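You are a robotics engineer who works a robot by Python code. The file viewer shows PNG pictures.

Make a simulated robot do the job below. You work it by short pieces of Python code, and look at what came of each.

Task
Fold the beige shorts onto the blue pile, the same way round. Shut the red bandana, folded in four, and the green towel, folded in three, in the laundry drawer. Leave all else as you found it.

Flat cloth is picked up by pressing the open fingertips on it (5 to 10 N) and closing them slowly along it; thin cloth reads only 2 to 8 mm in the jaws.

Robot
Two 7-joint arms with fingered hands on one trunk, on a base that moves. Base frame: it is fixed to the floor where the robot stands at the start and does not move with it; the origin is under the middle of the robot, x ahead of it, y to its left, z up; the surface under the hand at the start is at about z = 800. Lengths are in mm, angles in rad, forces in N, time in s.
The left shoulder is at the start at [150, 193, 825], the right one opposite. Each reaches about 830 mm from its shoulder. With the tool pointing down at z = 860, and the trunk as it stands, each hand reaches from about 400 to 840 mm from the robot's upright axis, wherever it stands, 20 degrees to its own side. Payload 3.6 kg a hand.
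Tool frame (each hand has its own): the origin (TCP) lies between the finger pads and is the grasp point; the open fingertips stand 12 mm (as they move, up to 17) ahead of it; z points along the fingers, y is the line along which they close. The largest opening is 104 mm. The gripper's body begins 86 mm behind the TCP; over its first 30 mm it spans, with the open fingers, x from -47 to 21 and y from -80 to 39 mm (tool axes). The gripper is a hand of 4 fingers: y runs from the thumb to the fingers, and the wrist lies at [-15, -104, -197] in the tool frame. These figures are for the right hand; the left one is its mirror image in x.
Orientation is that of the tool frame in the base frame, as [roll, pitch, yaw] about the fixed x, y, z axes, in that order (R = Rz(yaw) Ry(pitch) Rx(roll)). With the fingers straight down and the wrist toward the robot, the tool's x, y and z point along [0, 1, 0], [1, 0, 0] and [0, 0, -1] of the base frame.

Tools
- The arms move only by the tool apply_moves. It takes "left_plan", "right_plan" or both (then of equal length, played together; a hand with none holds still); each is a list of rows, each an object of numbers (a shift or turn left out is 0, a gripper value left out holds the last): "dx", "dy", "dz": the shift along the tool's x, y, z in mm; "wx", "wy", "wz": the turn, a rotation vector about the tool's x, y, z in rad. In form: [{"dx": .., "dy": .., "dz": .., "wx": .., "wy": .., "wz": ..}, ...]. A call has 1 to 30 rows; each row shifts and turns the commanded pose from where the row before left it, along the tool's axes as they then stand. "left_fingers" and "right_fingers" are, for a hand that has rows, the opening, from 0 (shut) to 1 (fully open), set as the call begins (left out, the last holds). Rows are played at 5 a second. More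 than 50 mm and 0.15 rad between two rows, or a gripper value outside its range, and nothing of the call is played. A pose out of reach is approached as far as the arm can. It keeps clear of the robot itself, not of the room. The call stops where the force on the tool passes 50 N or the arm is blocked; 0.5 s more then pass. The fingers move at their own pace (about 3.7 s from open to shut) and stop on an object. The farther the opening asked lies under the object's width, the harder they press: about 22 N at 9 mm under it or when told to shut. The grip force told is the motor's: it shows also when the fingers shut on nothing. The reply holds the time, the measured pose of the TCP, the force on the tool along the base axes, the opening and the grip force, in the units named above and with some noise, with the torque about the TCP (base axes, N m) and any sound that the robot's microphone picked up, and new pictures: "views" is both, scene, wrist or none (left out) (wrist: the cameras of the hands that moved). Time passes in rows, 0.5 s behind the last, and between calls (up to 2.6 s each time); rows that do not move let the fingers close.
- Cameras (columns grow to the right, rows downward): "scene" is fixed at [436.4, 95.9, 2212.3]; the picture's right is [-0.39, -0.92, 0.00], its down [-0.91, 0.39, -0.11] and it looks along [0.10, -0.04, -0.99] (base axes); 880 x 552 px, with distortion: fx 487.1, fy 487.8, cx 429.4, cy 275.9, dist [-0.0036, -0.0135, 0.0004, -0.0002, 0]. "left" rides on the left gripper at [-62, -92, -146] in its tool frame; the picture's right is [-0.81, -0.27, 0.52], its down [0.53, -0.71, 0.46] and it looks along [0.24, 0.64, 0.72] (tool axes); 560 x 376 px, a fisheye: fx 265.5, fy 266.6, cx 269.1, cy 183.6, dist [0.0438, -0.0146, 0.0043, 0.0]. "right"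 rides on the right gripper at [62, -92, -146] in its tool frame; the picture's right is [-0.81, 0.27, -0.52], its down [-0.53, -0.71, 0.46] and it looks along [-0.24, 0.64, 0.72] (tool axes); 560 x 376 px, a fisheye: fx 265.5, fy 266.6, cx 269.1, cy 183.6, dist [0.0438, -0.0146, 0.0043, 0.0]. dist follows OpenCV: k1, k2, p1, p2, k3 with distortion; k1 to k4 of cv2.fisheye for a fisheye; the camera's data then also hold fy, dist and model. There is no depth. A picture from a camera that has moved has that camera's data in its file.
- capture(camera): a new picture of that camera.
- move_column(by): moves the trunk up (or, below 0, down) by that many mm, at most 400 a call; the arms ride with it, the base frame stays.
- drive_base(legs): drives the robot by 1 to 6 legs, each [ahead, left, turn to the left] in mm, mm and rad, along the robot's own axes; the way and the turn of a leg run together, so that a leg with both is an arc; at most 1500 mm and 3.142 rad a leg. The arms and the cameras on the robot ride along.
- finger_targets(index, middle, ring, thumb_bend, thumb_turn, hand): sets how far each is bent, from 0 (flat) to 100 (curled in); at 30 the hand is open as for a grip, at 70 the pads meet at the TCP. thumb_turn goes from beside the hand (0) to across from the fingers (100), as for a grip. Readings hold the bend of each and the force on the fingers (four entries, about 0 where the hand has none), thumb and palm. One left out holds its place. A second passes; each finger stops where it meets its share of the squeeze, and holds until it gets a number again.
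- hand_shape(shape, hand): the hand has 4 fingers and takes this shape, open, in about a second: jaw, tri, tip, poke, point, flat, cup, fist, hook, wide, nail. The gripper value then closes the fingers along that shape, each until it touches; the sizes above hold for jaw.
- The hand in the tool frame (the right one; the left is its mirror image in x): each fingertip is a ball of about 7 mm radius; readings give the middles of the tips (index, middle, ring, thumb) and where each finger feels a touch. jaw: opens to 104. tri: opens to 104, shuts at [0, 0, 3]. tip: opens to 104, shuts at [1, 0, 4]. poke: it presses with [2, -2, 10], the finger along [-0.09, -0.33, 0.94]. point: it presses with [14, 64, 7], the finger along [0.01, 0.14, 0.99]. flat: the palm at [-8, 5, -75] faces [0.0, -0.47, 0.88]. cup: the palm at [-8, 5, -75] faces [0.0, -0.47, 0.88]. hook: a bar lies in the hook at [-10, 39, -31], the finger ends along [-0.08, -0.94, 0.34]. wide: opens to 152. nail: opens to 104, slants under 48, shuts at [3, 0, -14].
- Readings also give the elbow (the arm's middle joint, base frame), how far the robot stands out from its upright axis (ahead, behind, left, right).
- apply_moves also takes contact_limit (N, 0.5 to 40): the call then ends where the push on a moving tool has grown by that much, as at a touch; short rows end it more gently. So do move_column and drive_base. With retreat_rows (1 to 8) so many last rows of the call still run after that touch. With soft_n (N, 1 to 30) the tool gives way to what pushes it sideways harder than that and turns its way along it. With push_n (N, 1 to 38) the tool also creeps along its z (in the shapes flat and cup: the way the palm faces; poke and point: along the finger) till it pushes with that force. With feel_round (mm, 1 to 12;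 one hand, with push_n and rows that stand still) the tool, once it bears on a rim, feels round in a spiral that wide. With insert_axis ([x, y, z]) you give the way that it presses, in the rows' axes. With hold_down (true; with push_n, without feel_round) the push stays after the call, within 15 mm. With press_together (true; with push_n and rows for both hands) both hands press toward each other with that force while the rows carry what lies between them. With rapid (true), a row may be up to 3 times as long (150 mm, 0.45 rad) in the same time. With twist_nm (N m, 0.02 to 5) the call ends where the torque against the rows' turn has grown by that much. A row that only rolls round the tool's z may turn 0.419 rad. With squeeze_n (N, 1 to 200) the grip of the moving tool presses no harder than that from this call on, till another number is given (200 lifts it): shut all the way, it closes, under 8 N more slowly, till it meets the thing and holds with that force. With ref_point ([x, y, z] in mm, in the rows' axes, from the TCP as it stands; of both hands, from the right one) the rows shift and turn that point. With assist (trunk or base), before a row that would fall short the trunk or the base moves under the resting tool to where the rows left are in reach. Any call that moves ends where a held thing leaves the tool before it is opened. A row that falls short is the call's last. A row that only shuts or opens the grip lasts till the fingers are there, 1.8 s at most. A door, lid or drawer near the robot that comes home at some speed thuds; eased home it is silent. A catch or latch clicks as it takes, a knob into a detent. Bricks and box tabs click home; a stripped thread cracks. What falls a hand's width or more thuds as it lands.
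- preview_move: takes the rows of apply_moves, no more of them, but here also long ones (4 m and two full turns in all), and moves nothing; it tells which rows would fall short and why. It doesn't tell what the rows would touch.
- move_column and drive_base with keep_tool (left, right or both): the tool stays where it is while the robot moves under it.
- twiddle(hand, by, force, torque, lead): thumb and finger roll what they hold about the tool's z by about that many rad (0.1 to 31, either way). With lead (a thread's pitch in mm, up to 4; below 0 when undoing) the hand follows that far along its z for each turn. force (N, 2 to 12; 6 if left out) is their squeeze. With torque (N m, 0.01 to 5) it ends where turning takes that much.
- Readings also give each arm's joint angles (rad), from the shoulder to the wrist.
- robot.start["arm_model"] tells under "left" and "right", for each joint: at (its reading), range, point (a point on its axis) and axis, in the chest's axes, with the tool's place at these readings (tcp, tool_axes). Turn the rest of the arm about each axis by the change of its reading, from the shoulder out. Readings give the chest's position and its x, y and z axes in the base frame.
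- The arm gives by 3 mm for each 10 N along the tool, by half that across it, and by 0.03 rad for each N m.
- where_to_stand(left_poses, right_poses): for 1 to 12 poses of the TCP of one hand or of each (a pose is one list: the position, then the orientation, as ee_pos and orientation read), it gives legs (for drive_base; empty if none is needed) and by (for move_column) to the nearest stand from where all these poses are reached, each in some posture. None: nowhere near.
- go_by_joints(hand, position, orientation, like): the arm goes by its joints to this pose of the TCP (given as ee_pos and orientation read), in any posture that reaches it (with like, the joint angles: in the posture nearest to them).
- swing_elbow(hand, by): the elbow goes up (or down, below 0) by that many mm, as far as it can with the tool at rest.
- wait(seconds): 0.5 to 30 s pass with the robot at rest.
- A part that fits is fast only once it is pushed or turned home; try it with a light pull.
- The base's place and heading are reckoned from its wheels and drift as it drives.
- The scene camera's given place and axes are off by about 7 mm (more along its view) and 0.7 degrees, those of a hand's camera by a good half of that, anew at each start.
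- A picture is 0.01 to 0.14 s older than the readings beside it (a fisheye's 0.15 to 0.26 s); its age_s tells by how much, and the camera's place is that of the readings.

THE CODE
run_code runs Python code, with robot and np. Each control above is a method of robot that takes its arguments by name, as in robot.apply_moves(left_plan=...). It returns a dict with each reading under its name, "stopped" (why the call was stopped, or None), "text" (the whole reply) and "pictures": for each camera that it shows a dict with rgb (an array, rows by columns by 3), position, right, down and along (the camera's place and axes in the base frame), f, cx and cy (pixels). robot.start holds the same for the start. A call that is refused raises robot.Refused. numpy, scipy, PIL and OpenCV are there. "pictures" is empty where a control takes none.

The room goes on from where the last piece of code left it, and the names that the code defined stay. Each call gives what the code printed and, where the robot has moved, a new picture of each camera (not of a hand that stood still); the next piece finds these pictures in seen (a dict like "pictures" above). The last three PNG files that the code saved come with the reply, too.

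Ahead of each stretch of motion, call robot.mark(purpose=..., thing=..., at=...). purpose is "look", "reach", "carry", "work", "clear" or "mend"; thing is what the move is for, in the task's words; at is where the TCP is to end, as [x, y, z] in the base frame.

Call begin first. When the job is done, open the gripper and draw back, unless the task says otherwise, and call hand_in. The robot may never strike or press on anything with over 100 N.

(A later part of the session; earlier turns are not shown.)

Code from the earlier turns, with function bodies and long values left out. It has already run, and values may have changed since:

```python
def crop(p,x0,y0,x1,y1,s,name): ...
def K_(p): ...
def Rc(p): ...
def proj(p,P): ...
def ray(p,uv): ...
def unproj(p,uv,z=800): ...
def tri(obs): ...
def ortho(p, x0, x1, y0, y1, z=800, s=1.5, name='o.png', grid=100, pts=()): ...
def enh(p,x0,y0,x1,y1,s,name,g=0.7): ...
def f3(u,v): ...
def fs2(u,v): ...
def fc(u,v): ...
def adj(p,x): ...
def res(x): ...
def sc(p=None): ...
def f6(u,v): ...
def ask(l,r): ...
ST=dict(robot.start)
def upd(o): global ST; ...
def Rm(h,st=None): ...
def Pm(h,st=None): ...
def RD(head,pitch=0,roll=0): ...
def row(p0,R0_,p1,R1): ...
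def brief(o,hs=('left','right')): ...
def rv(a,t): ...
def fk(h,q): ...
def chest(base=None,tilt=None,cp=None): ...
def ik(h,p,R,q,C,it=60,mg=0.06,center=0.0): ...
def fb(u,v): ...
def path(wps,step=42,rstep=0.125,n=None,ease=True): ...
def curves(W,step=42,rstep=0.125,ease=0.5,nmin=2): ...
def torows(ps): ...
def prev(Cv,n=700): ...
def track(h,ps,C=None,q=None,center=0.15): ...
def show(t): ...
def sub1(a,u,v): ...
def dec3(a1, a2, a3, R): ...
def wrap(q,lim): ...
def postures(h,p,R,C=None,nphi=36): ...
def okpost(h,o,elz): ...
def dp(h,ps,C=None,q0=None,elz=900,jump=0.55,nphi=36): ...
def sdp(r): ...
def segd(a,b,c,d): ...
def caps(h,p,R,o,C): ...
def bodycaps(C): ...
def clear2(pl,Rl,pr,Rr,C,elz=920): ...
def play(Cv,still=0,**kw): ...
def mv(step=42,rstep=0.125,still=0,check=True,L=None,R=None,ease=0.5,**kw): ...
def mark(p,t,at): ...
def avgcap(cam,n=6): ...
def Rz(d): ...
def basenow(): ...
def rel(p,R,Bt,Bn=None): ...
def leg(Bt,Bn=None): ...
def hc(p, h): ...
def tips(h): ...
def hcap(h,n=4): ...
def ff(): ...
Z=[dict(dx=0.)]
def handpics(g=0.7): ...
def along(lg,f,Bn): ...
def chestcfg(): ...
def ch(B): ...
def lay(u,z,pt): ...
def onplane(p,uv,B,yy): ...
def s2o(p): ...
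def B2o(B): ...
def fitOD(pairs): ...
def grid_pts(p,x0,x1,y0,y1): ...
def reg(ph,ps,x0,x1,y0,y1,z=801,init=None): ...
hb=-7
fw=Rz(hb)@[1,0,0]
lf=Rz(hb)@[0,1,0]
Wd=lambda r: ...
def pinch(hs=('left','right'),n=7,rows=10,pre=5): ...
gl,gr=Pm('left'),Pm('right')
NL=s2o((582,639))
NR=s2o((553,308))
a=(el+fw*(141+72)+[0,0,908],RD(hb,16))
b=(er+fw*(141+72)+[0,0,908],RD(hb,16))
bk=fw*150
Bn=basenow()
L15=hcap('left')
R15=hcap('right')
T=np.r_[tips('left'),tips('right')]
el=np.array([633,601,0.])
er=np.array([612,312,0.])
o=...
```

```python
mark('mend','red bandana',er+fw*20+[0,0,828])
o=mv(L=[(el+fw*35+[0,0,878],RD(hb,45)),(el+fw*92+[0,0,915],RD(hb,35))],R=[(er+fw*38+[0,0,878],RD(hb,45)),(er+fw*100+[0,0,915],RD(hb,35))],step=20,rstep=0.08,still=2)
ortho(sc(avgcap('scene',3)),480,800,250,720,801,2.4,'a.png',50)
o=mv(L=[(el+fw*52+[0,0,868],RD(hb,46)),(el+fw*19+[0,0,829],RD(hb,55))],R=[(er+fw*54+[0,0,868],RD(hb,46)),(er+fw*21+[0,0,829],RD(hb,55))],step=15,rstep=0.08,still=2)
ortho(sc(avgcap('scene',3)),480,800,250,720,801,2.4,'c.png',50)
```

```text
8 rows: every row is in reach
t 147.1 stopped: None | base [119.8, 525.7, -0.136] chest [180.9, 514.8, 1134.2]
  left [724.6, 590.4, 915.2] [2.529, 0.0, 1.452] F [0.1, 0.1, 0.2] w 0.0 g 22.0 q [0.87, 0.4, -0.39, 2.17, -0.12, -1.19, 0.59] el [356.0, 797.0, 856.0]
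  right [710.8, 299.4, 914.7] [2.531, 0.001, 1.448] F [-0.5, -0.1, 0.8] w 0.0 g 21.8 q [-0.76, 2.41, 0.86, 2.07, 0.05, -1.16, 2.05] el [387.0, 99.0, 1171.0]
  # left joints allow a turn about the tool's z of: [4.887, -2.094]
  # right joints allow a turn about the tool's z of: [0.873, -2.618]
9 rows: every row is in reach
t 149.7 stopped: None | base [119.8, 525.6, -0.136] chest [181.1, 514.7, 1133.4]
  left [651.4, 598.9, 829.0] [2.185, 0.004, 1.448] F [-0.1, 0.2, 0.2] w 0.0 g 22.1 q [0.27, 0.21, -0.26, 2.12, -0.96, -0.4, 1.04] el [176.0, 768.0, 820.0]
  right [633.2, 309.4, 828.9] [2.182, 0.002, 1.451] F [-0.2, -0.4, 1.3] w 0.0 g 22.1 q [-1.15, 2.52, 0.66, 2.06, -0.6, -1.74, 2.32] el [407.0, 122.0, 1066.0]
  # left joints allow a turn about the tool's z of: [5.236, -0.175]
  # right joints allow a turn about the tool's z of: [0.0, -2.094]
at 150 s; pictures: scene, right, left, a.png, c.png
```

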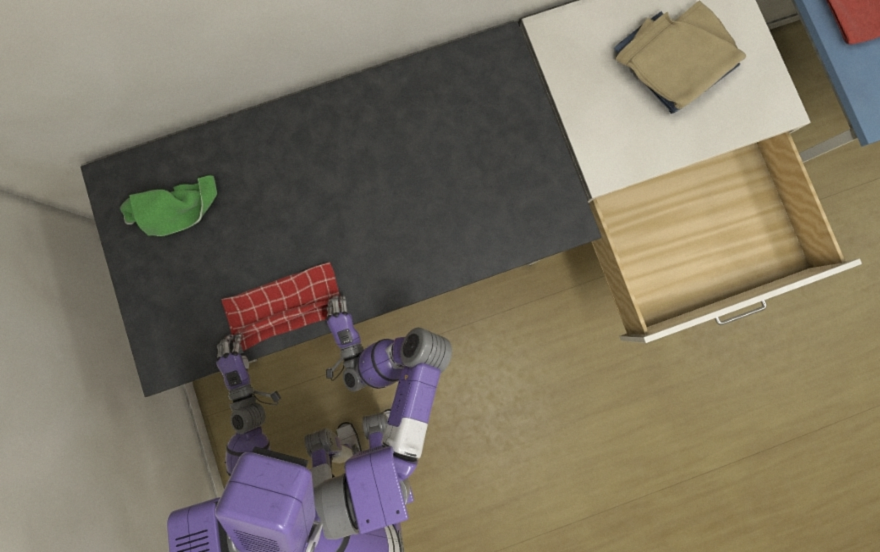

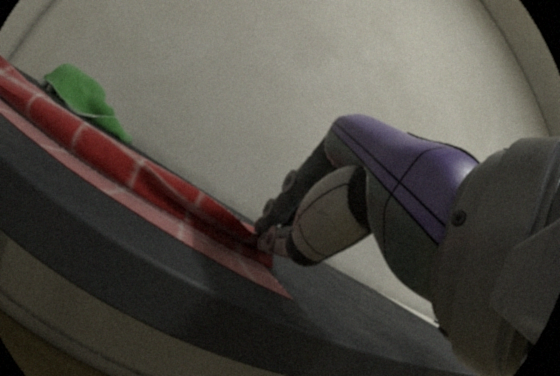

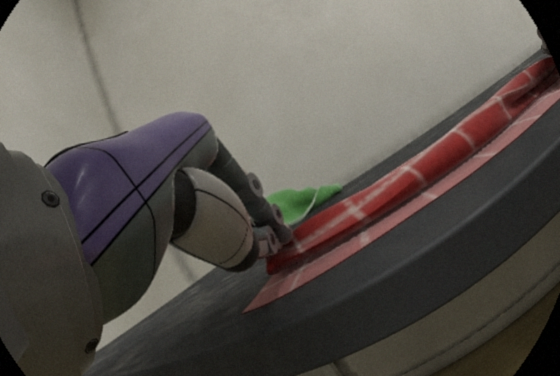

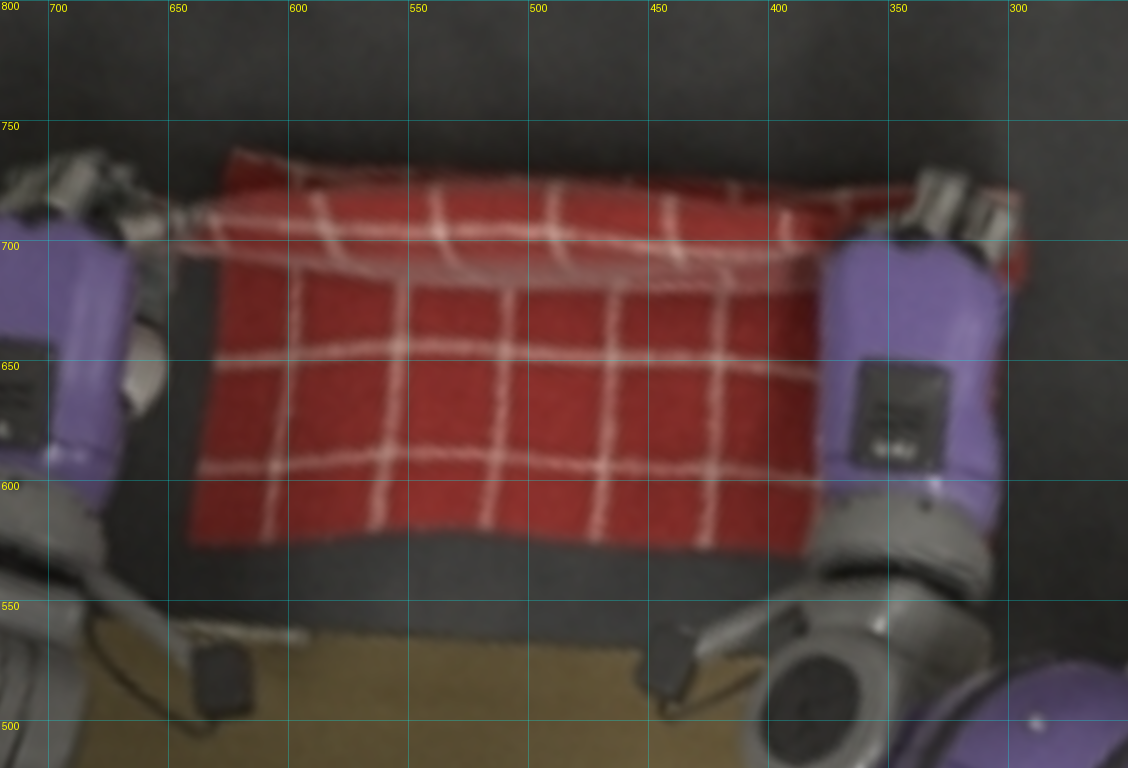

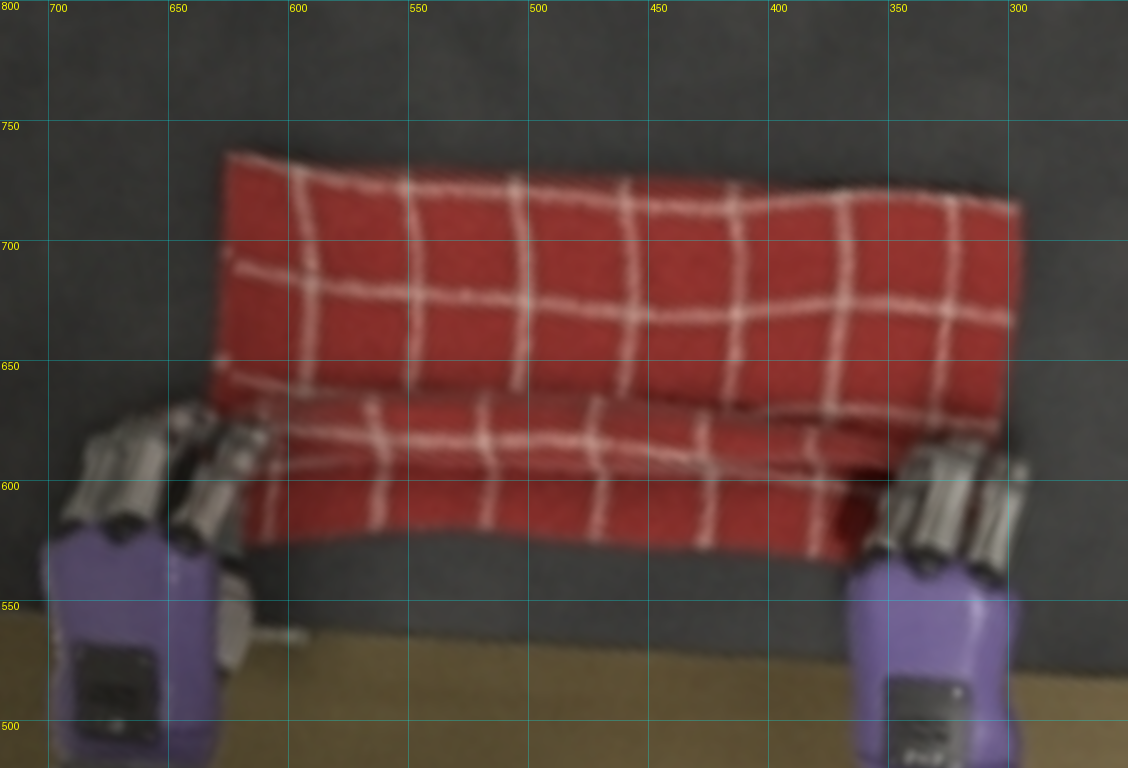

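```python
pl,pr=Pm('left'),Pm('right');Rl=Rr=RD(hb,55)
mark('clear','red bandana',pr-fw*55+[0,0,20])
bz=[(0,0),(0,1),(1,3),(3,5),(7,6),(13,7),(22,8),(33,10),(45,14),(52,20)]
Cv={'left':[(pl-fw*b+[0,0,z],Rl if i else Rm('left')) for i,(b,z) in enumerate(bz)],'right':[(pr-fw*b+[0,0,z],Rr if i else Rm('right')) for i,(b,z) in enumerate(bz)]}
prev(Cv);o=play(Cv,left_fingers=0.3,right_fingers=0.3)
for i in range(12): robot.capture(camera='left')
ortho(sc(avgcap('scene',4)),480,800,250,720,801,2.4,'c.png',50)
```

```text
9 rows: every row is in reach
t 152.3 stopped: None | base [119.9, 525.7, -0.136] chest [181.3, 514.8, 1133.3]
  left [600.0, 604.7, 848.7] [2.182, -0.005, 1.449] F [0.2, 0.3, -0.1] w 31.1 g 0.1 q [0.1, 0.22, -0.26, 2.3, -0.99, -0.42, 1.01] el [128.0, 778.0, 834.0]
  right [581.7, 315.5, 849.0] [2.183, 0.003, 1.45] F [-0.4, -0.3, 1.1] w 32.2 g 0.1 q [-1.14, 2.49, 0.61, 2.26, -0.67, -1.9, 2.24] el [400.0, 113.0, 1068.0]
  # left joints allow a turn about the tool's z of: [5.061, -0.175]
  # right joints allow a turn about the tool's z of: [0.0, -2.094]
at 153 s; pictures: scene, right, left, c.png
```

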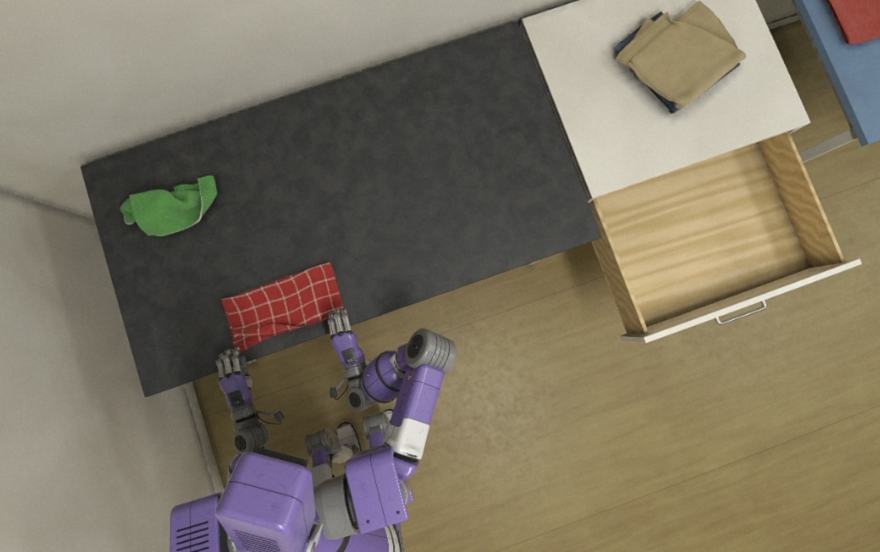

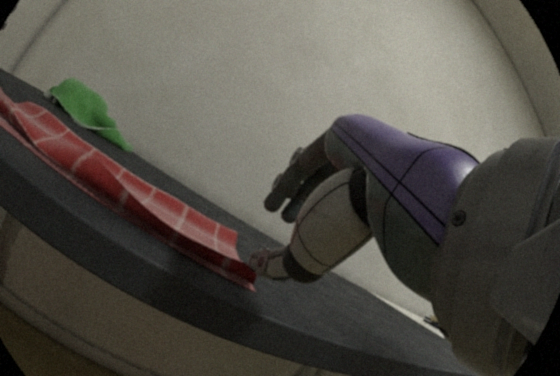

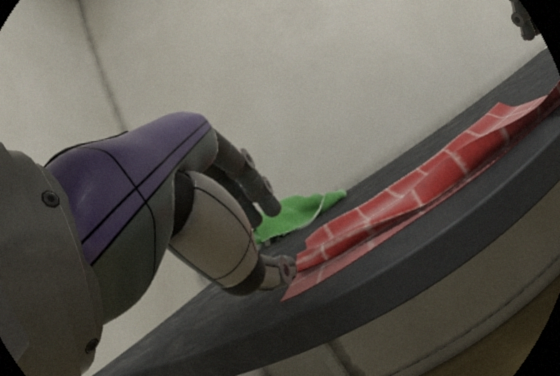

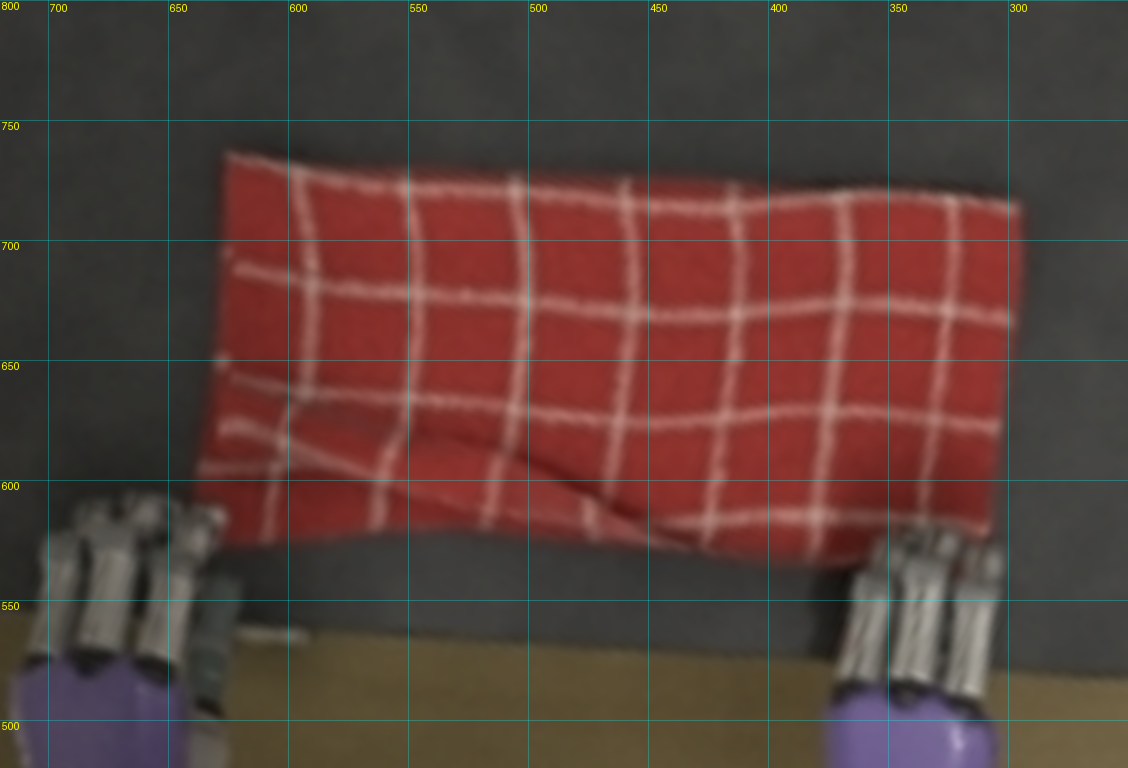

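```python
o=brief(robot.wait(seconds=2.5))
ortho(sc(avgcap('scene',6)),480,800,250,720,801,2.4,'c.png',50)
L16=hcap('left',6);R16=hcap('right',6)
enh(L16,250,80,560,320,5,'a.png',0.8);enh(R16,0,70,290,310,5,'b.png',0.7)
```

```text
t 155.4 stopped: None | base [119.9, 525.7, -0.136] chest [181.2, 514.8, 1133.3]
  left [600.1, 604.7, 848.7] [2.182, -0.005, 1.451] F [0.1, 0.2, -0.1] w 31.1 g 0.0 q [0.1, 0.22, -0.26, 2.3, -0.99, -0.42, 1.01] el [128.0, 778.0, 834.0]
  right [581.8, 315.6, 849.0] [2.183, 0.003, 1.45] F [-0.2, -0.4, 1.1] w 32.2 g 0.0 q [-1.14, 2.49, 0.61, 2.26, -0.67, -1.9, 2.24] el [400.0, 113.0, 1068.0]
at 155 s; pictures: scene, c.png, a.png, b.png
```

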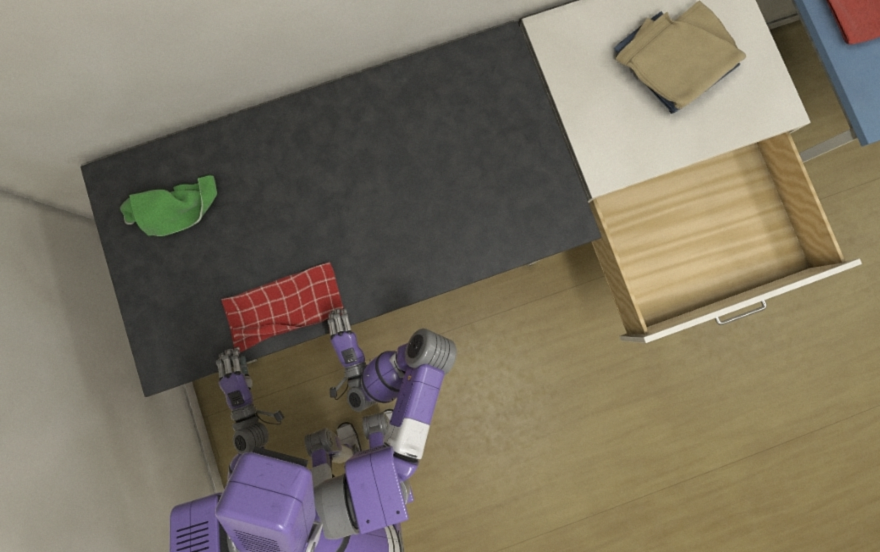

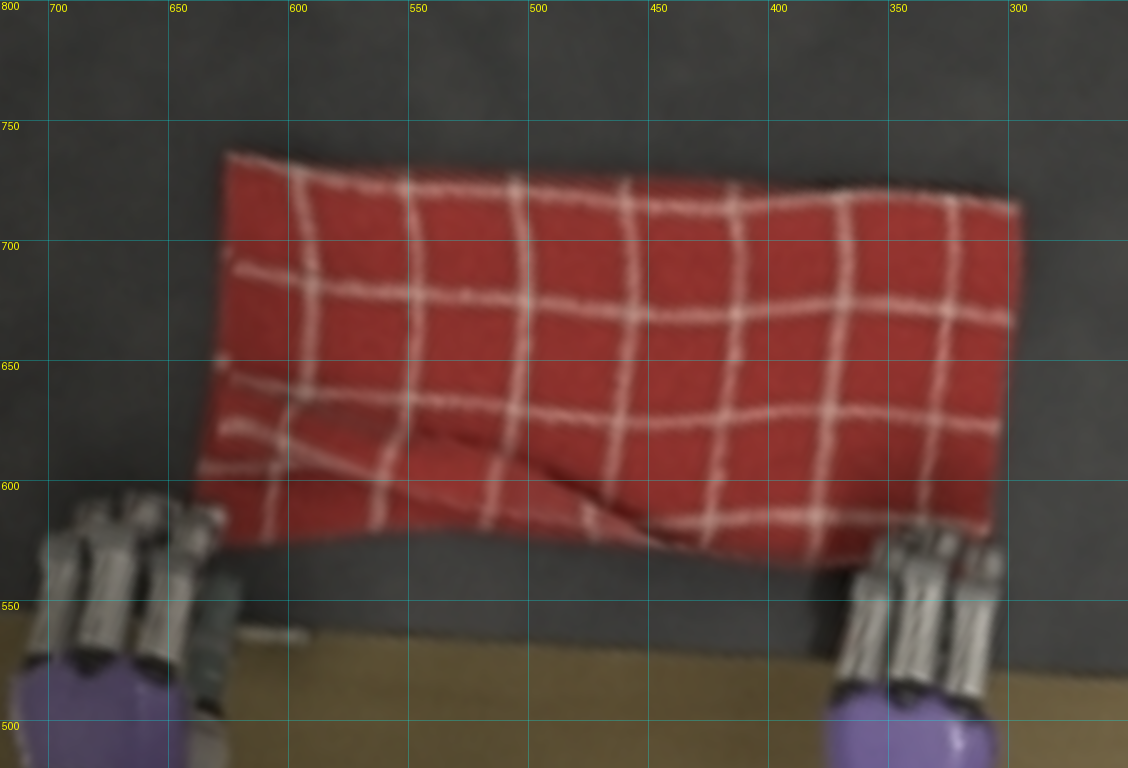

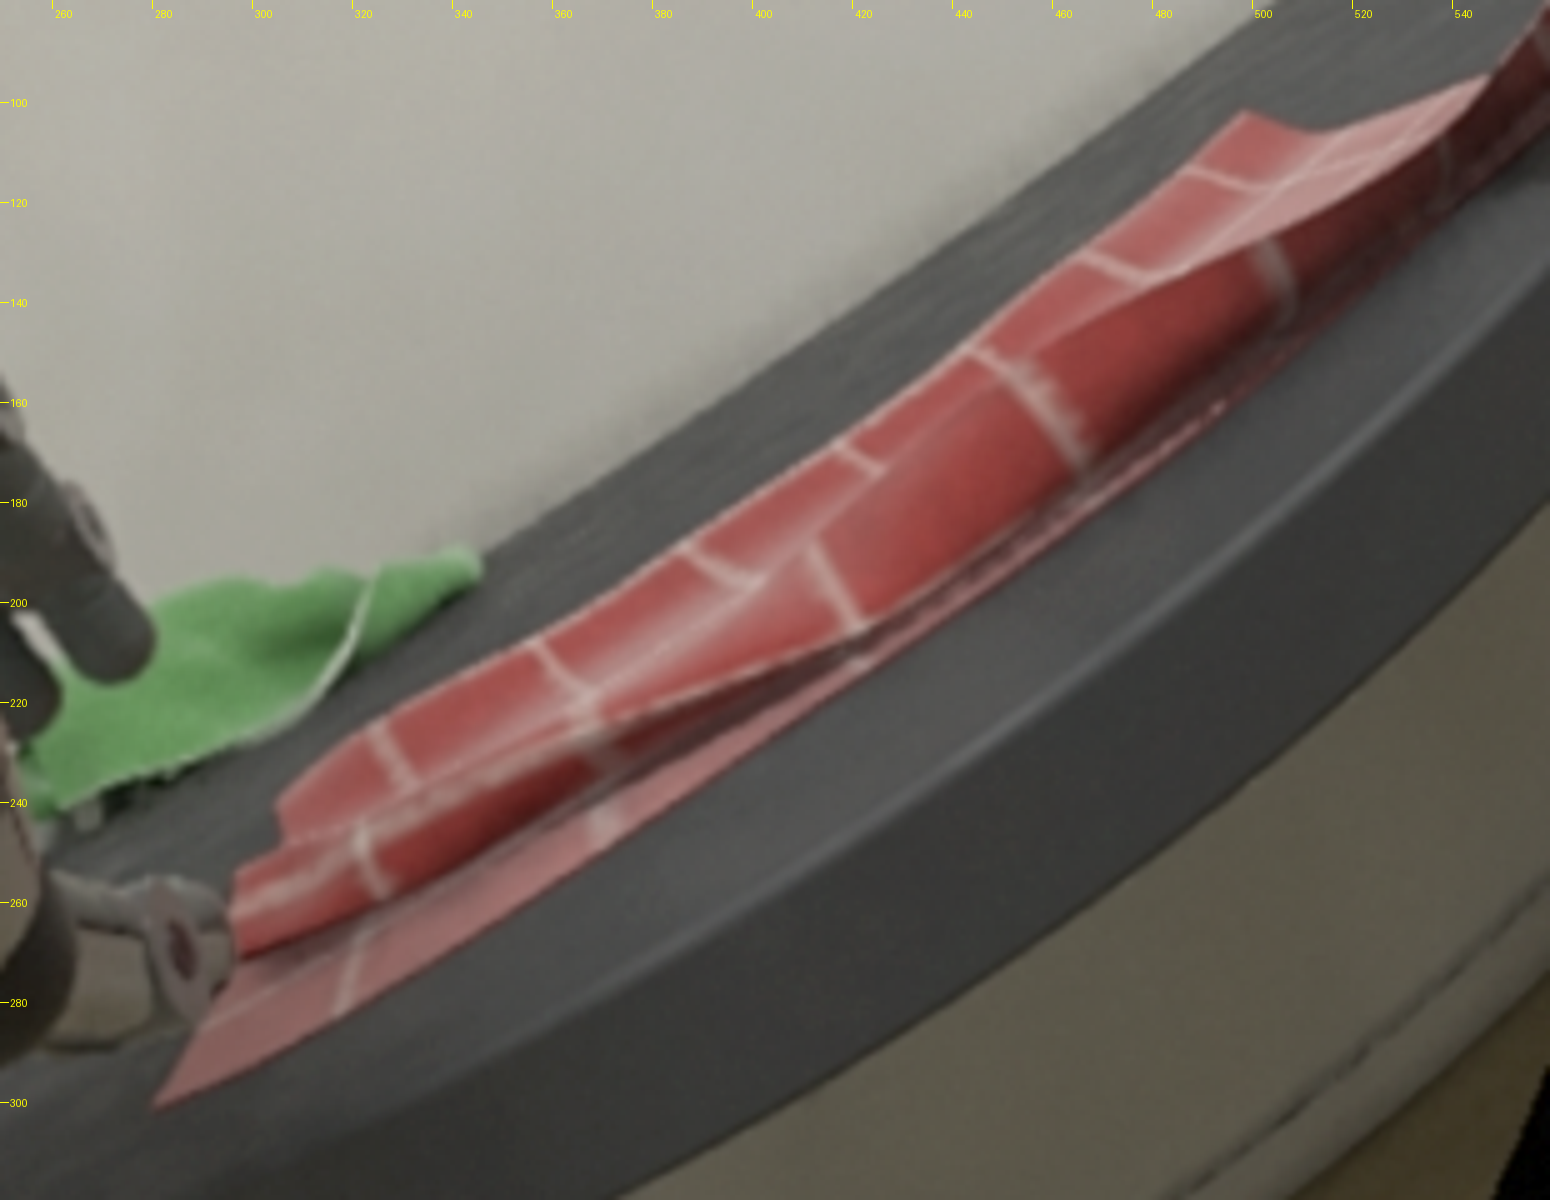

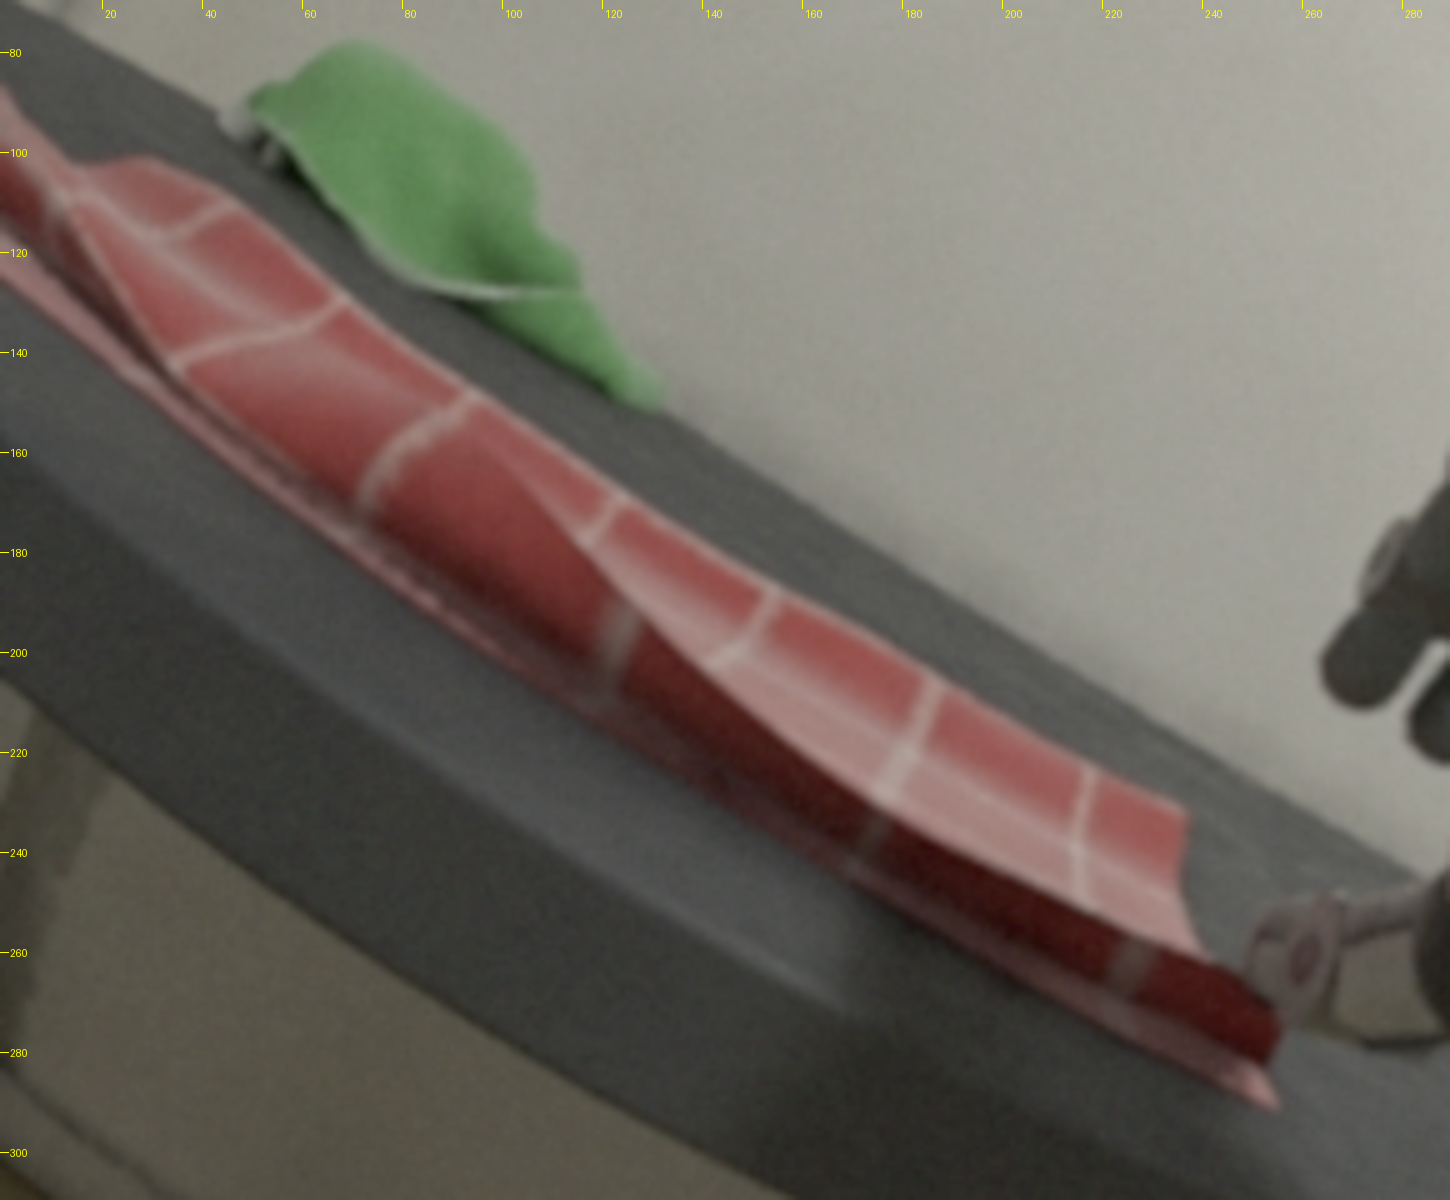

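```python
g=np.array([706,593,819.]);Rg=RD(hb,-1)
mark('mend','red bandana',g)
o=mv(L=[(Pm('left')+fw*45+[0,0,25],RD(hb,35)),(g+[-4,0,28],RD(hb,6)),(g+[0,0,8],Rg)],step=25,left_fingers=0.1)
L17=hcap('left',4);ortho(L17,580,800,450,680,806,4,'a.png',20,tips('left'));enh(L17,200,150,420,376,4,'b.png',0.8);ff()
```

```text
9 rows: every row is in reach
t 157.6 stopped: None | base [119.9, 525.7, -0.136] chest [181.1, 514.8, 1133.5]
  left [705.7, 592.4, 828.0] [-3.129, 0.003, 1.447] F [0.0, 0.1, 0.7] w 8.8 g 0.1 q [1.07, 0.32, -0.38, 1.87, 0.25, -1.64, 0.46] el [407.0, 768.0, 877.0]
  # left joints allow a turn about the tool's z of: [2.618, -1.571]
   left ff [0.0, 0.0, 0.1, 0.0, 0.0, 0.0] tips [[717.0, 585.0, 824.0], [719.0, 601.0, 824.0], [722.0, 618.0, 827.0], [693.0, 594.0, 825.0]]
   right ff [0.0, 0.0, 0.0, 0.0, 0.1, 0.0] tips [[599.0, 320.0, 865.0], [597.0, 303.0, 865.0], [591.0, 286.0, 868.0], [570.0, 317.0, 827.0]]
at 158 s; pictures: scene, left, a.png, b.png
```

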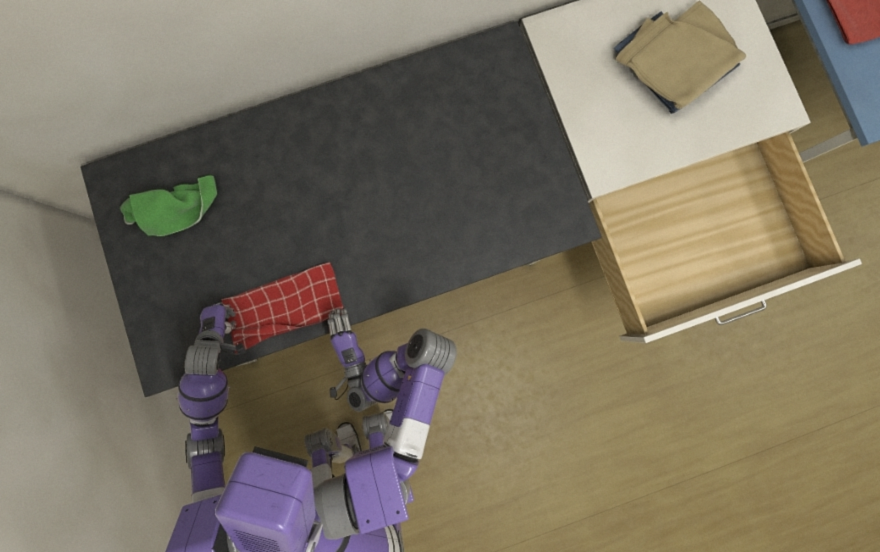

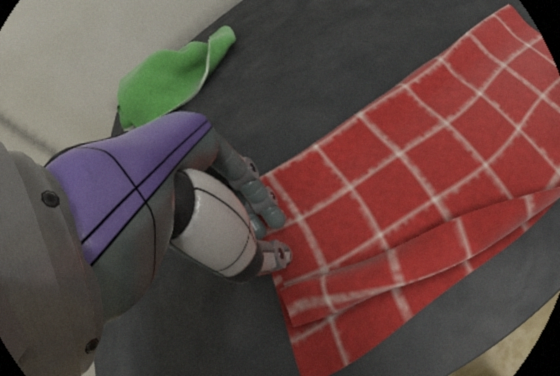

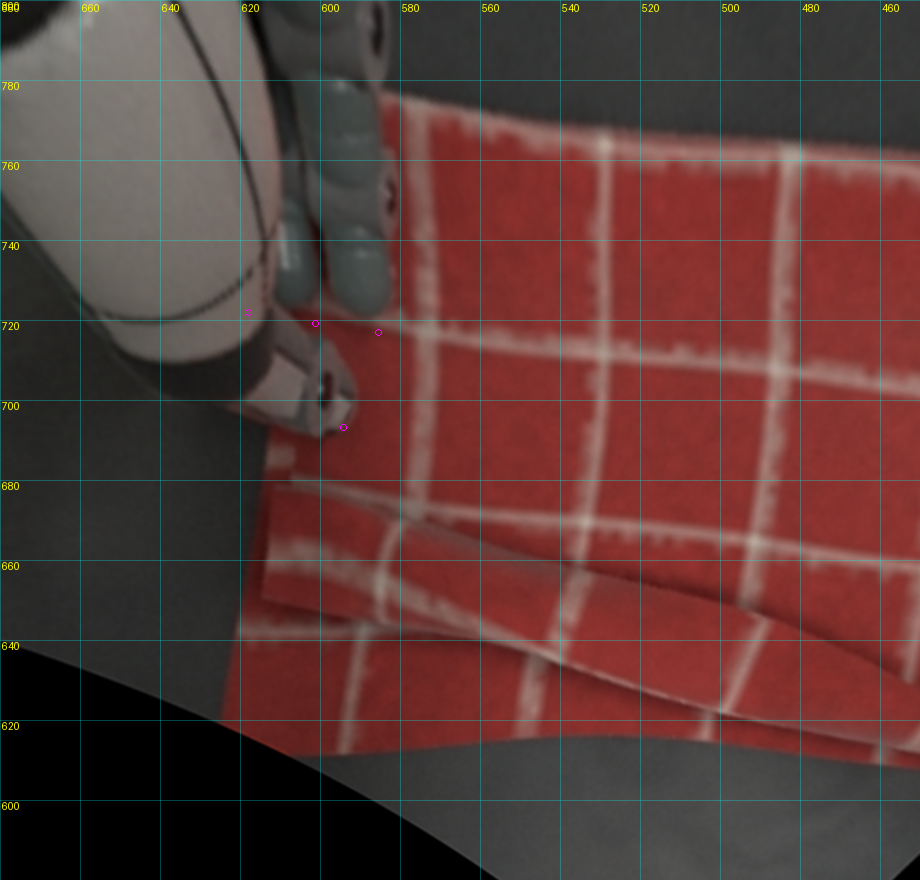

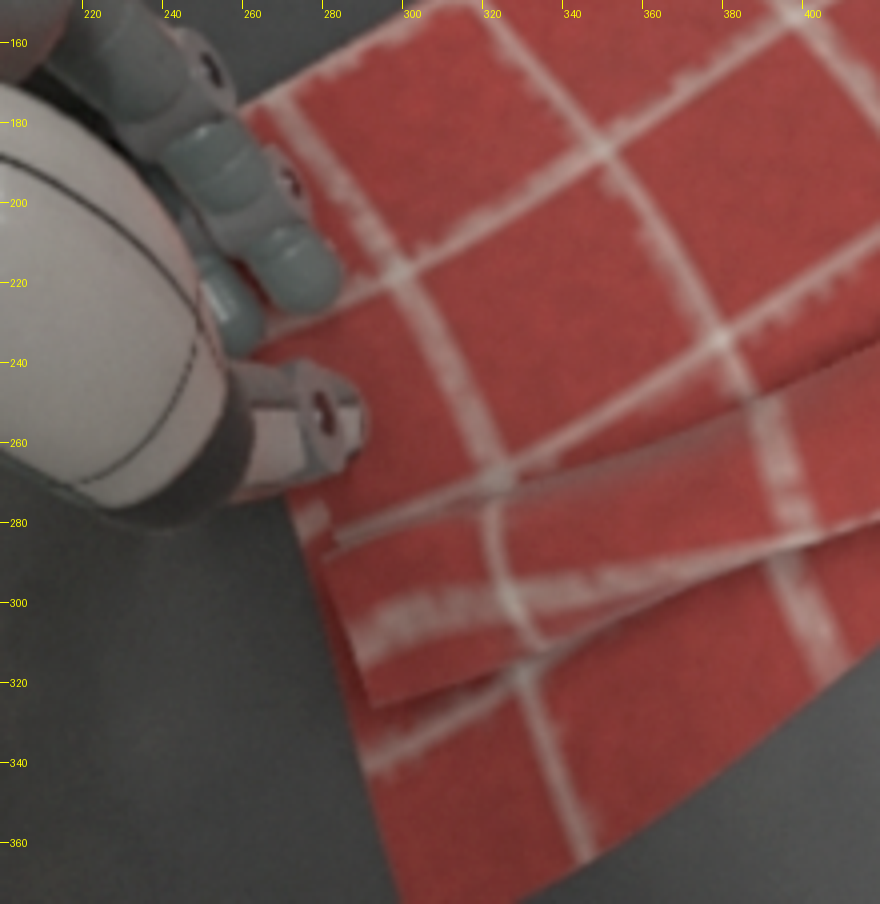

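```python
g=np.array([703,584,816.5])
o=mv(L=[(g,Rg)],step=8)
o=brief(robot.apply_moves(left_plan=Z*4,push_n=5),('left',));print(ST['left_ft_torque'],tips('left').round(1))
o=brief(robot.apply_moves(left_plan=[dict(dy=-2.7)]*8,left_fingers=0.5,push_n=5),('left',));print(ST['left_ft_torque'],tips('left').round(1))
L17=hcap('left',4);ortho(L17,580,800,450,680,804,4,'a.png',20,tips('left'));enh(L17,200,150,420,376,4,'b.png',0.8)
```

```text
3 rows: every row is in reach
t 158.5 stopped: None | base [119.9, 525.7, -0.136] chest [181.2, 514.7, 1133.5]
  left [703.3, 584.2, 816.1] [-3.119, 0.0, 1.445] F [-0.1, 0.0, 0.5] w 8.8 g 0.1 q [1.06, 0.31, -0.4, 1.85, 0.23, -1.63, 0.47] el [404.0, 763.0, 874.0]
  # left joints allow a turn about the tool's z of: [2.618, -1.571]
t 159.5 stopped: None | base [119.8, 525.7, -0.136] chest [180.7, 514.8, 1133.6]
  left [703.3, 584.6, 812.9] [-3.122, 0.002, 1.447] F [0.0, 0.6, 5.0] w 9.1 g 0.0 q [1.05, 0.31, -0.4, 1.85, 0.22, -1.61, 0.47] el [402.0, 764.0, 873.0]
  # left joints allow a turn about the tool's z of: [2.618, -1.571]
[-0.04, -0.07, 0.01] [[714.5 577.6 808.9]
 [716.6 593.4 808.5]
 [719.4 610.1 812.1]
 [690.7 586.3 810.4]]
t 161.7 stopped: None | base [119.9, 525.7, -0.136] chest [180.8, 514.7, 1133.6]
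  left [681.8, 586.6, 813.2] [-3.129, 0.002, 1.445] F [0.8, -0.1, 6.1] w 51.8 g 0.0 q [0.99, 0.33, -0.4, 1.95, 0.22, -1.64, 0.49] el [388.0, 771.0, 865.0]
  # left joints allow a turn about the tool's z of: [3.491, -1.571]
[0.01, -0.19, -0.01] [[715.7 576.2 809.2]
 [714.9 593.7 808.5]
 [718.3 609.2 812. ]
 [648.  590.7 811.4]]
at 162 s; pictures: scene, left, a.png, b.png
```

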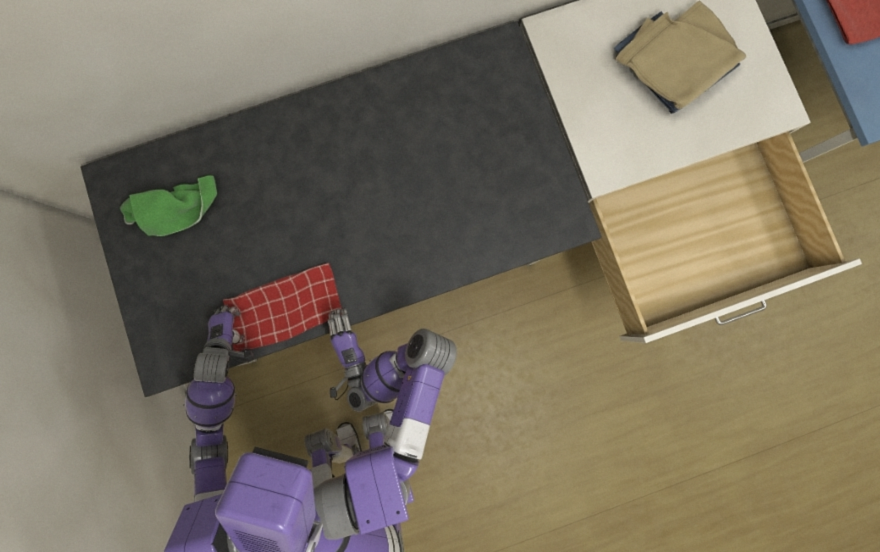

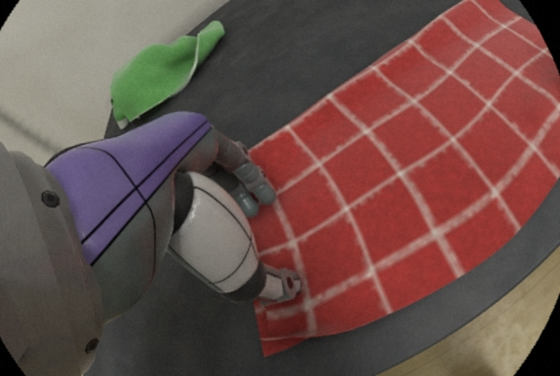

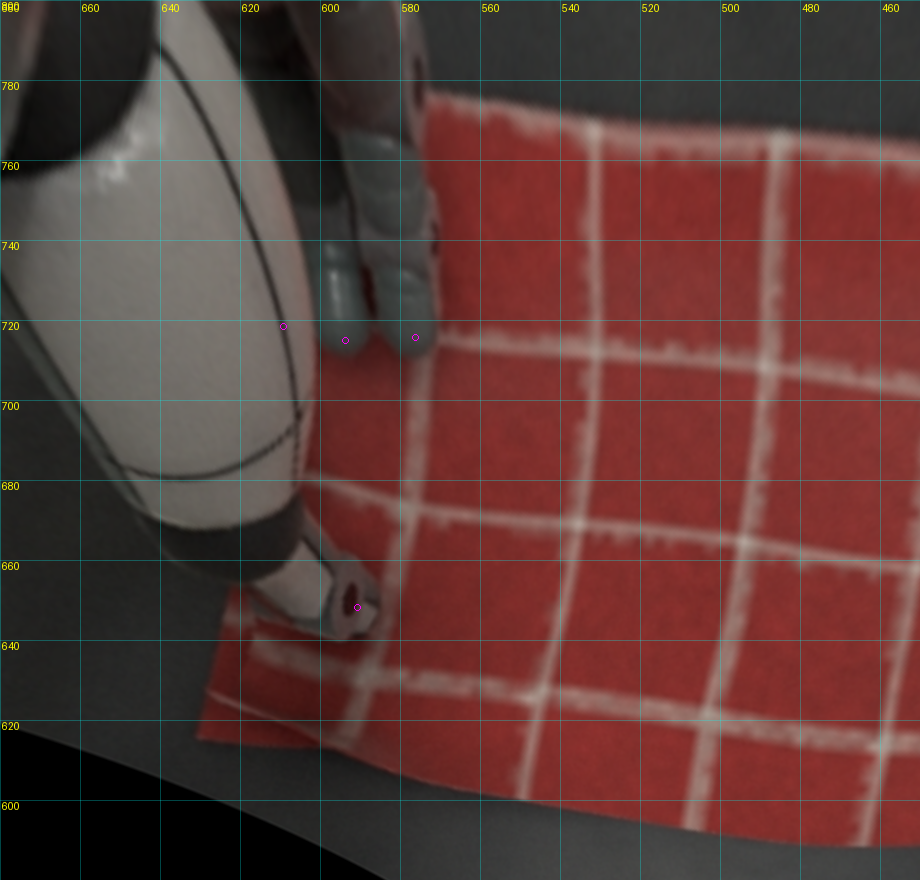

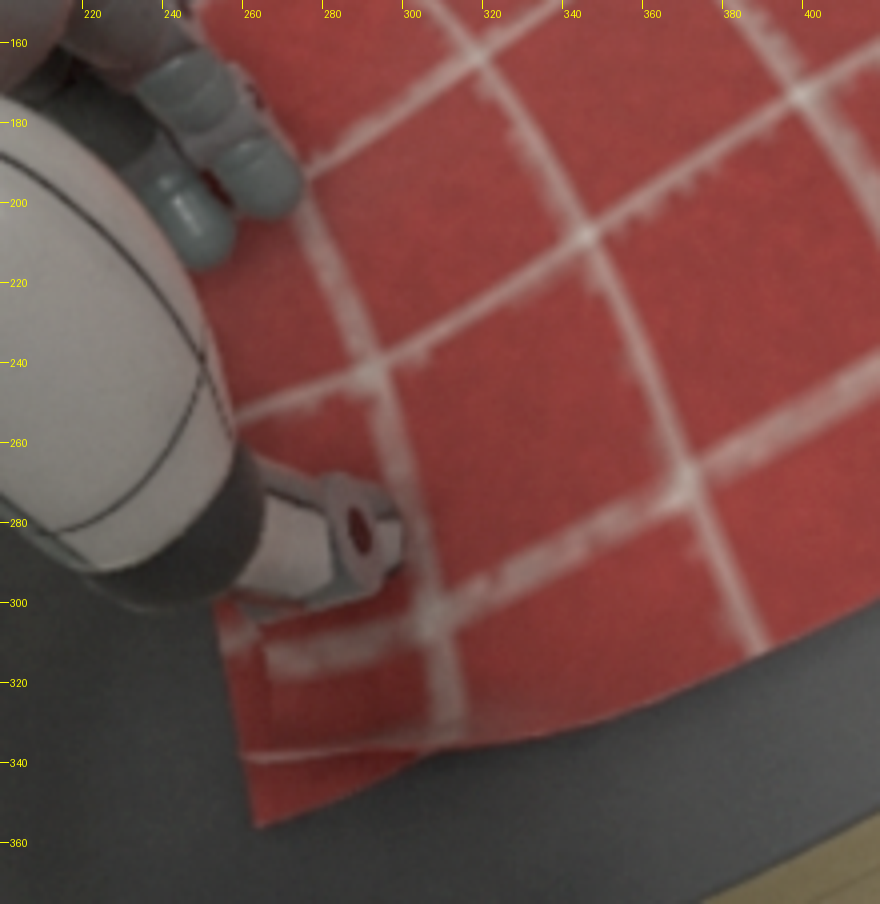

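```python
S18=sc(avgcap('scene',6));ortho(S18,480,800,250,720,801,2.4,'c.png',50)
c_,M_=chest();qB=np.array(ST['right_joint angles'])
def sim(h,q0,q1,n=25):
    Q=np.linspace(q0,q1,n);Fk=[fk(h,q) for q in Q];X=np.array([M_@f[0]+c_ for f in Fk]);E=np.array([M_@f[2][3]+c_ for f in Fk]);Wr=np.array([M_@f[2][5]+c_ for f in Fk])
    d=X[-1]-X[0];t=np.clip((X-X[0])@d/(d@d),0,1);dev=np.linalg.norm(X-X[0]-t[:,None]*d,axis=1).max()
    return dict(X=X,E=E,W=Wr,dev=dev,sink=min(X[0,2],X[-1,2])-X[:,2].min(),len=np.linalg.norm(np.diff(X,axis=0),axis=1).sum(),R=[M_@f[1] for f in Fk])
tg=np.array([618,440,905.])
cand=[o_ for o_ in postures('right',tg,RD(83)) if o_['q'][1]<1.57 and o_['mg']>.2 and o_['el'][2]>930]
for o_ in cand[::2]:
    s=sim('right',qB,o_['q']);print(o_['q'].round(2),o_['el'].round(),'dev',round(s['dev']),'sink',round(s['sink']),'len',round(s['len']),s['X'][::6].round().tolist())
```

```text
[ 2.6   0.43 -2.35  1.66 -0.4   0.61  1.97] [ 422.  175. 1241.] dev 349 sink 71 len 1040 [[582.0, 315.0, 849.0], [579.0, 8.0, 906.0], [572.0, 54.0, 790.0], [656.0, 394.0, 833.0], [618.0, 440.0, 905.0]]
[ 2.49  0.51 -2.18  1.66 -0.67  0.68  2.16] [ 422.  155. 1212.] dev 333 sink 43 len 960 [[582.0, 315.0, 849.0], [596.0, 31.0, 917.0], [584.0, 49.0, 822.0], [661.0, 366.0, 846.0], [618.0, 440.0, 905.0]]
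[ 2.37  0.57 -1.99  1.66 -0.89  0.77  2.3 ] [ 421.  140. 1181.] dev 317 sink 21 len 884 [[582.0, 315.0, 849.0], [609.0, 55.0, 923.0], [594.0, 51.0, 847.0], [661.0, 342.0, 854.0], [618.0, 440.0, 905.0]]
[ 2.23  0.61 -1.79  1.66 -1.07  0.88  2.4 ] [ 419.  131. 1147.] dev 299 sink 8 len 816 [[582.0, 315.0, 849.0], [620.0, 77.0, 926.0], [601.0, 58.0, 864.0], [656.0, 322.0, 858.0], [618.0, 440.0, 905.0]]
[ 2.08  0.62 -1.58  1.66 -1.22  1.    2.47] [ 418.  128. 1112.] dev 281 sink 1 len 760 [[582.0, 315.0, 849.0], [628.0, 98.0, 927.0], [606.0, 68.0, 876.0], [650.0, 307.0, 858.0], [618.0, 440.0, 905.0]]
[ 1.93  0.61 -1.37  1.66 -1.36  1.13  2.51] [ 416.  131. 1077.] dev 264 sink 0 len 717 [[582.0, 315.0, 849.0], [633.0, 117.0, 926.0], [609.0, 80.0, 882.0], [644.0, 295.0, 855.0], [618.0, 440.0, 905.0]]
[ 1.78  0.57 -1.17  1.66 -1.48  1.26  2.54] [ 414.  140. 1043.] dev 250 sink 1 len 685 [[582.0, 315.0, 849.0], [637.0, 132.0, 925.0], [611.0, 91.0, 885.0], [637.0, 288.0, 851.0], [618.0, 440.0, 905.0]]
[ 1.66  0.52 -0.98  1.66 -1.59  1.4   2.54] [ 412.  155. 1012.] dev 238 sink 6 len 665 [[582.0, 315.0, 849.0], [639.0, 144.0, 924.0], [611.0, 100.0, 885.0], [632.0, 282.0, 845.0], [618.0, 440.0, 905.0]]
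[ 1.55  0.44 -0.8   1.66 -1.7   1.53  2.53] [410. 175. 983.] dev 229 sink 12 len 655 [[582.0, 315.0, 849.0], [640.0, 154.0, 924.0], [610.0, 107.0, 885.0], [627.0, 277.0, 838.0], [618.0, 440.0, 905.0]]
[ 1.46  0.35 -0.65  1.66 -1.82  1.66  2.51] [408. 199. 958.] dev 224 sink 19 len 655 [[582.0, 315.0, 849.0], [640.0, 160.0, 925.0], [607.0, 110.0, 883.0], [623.0, 271.0, 830.0], [618.0, 440.0, 905.0]]
[ 1.39  0.24 -0.5   1.66 -1.94  1.79  2.46] [407. 228. 938.] dev 221 sink 28 len 666 [[582.0, 315.0, 849.0], [640.0, 164.0, 928.0], [605.0, 110.0, 883.0], [620.0, 264.0, 821.0], [618.0, 440.0, 905.0]]
at 162 s; pictures: c.png
```

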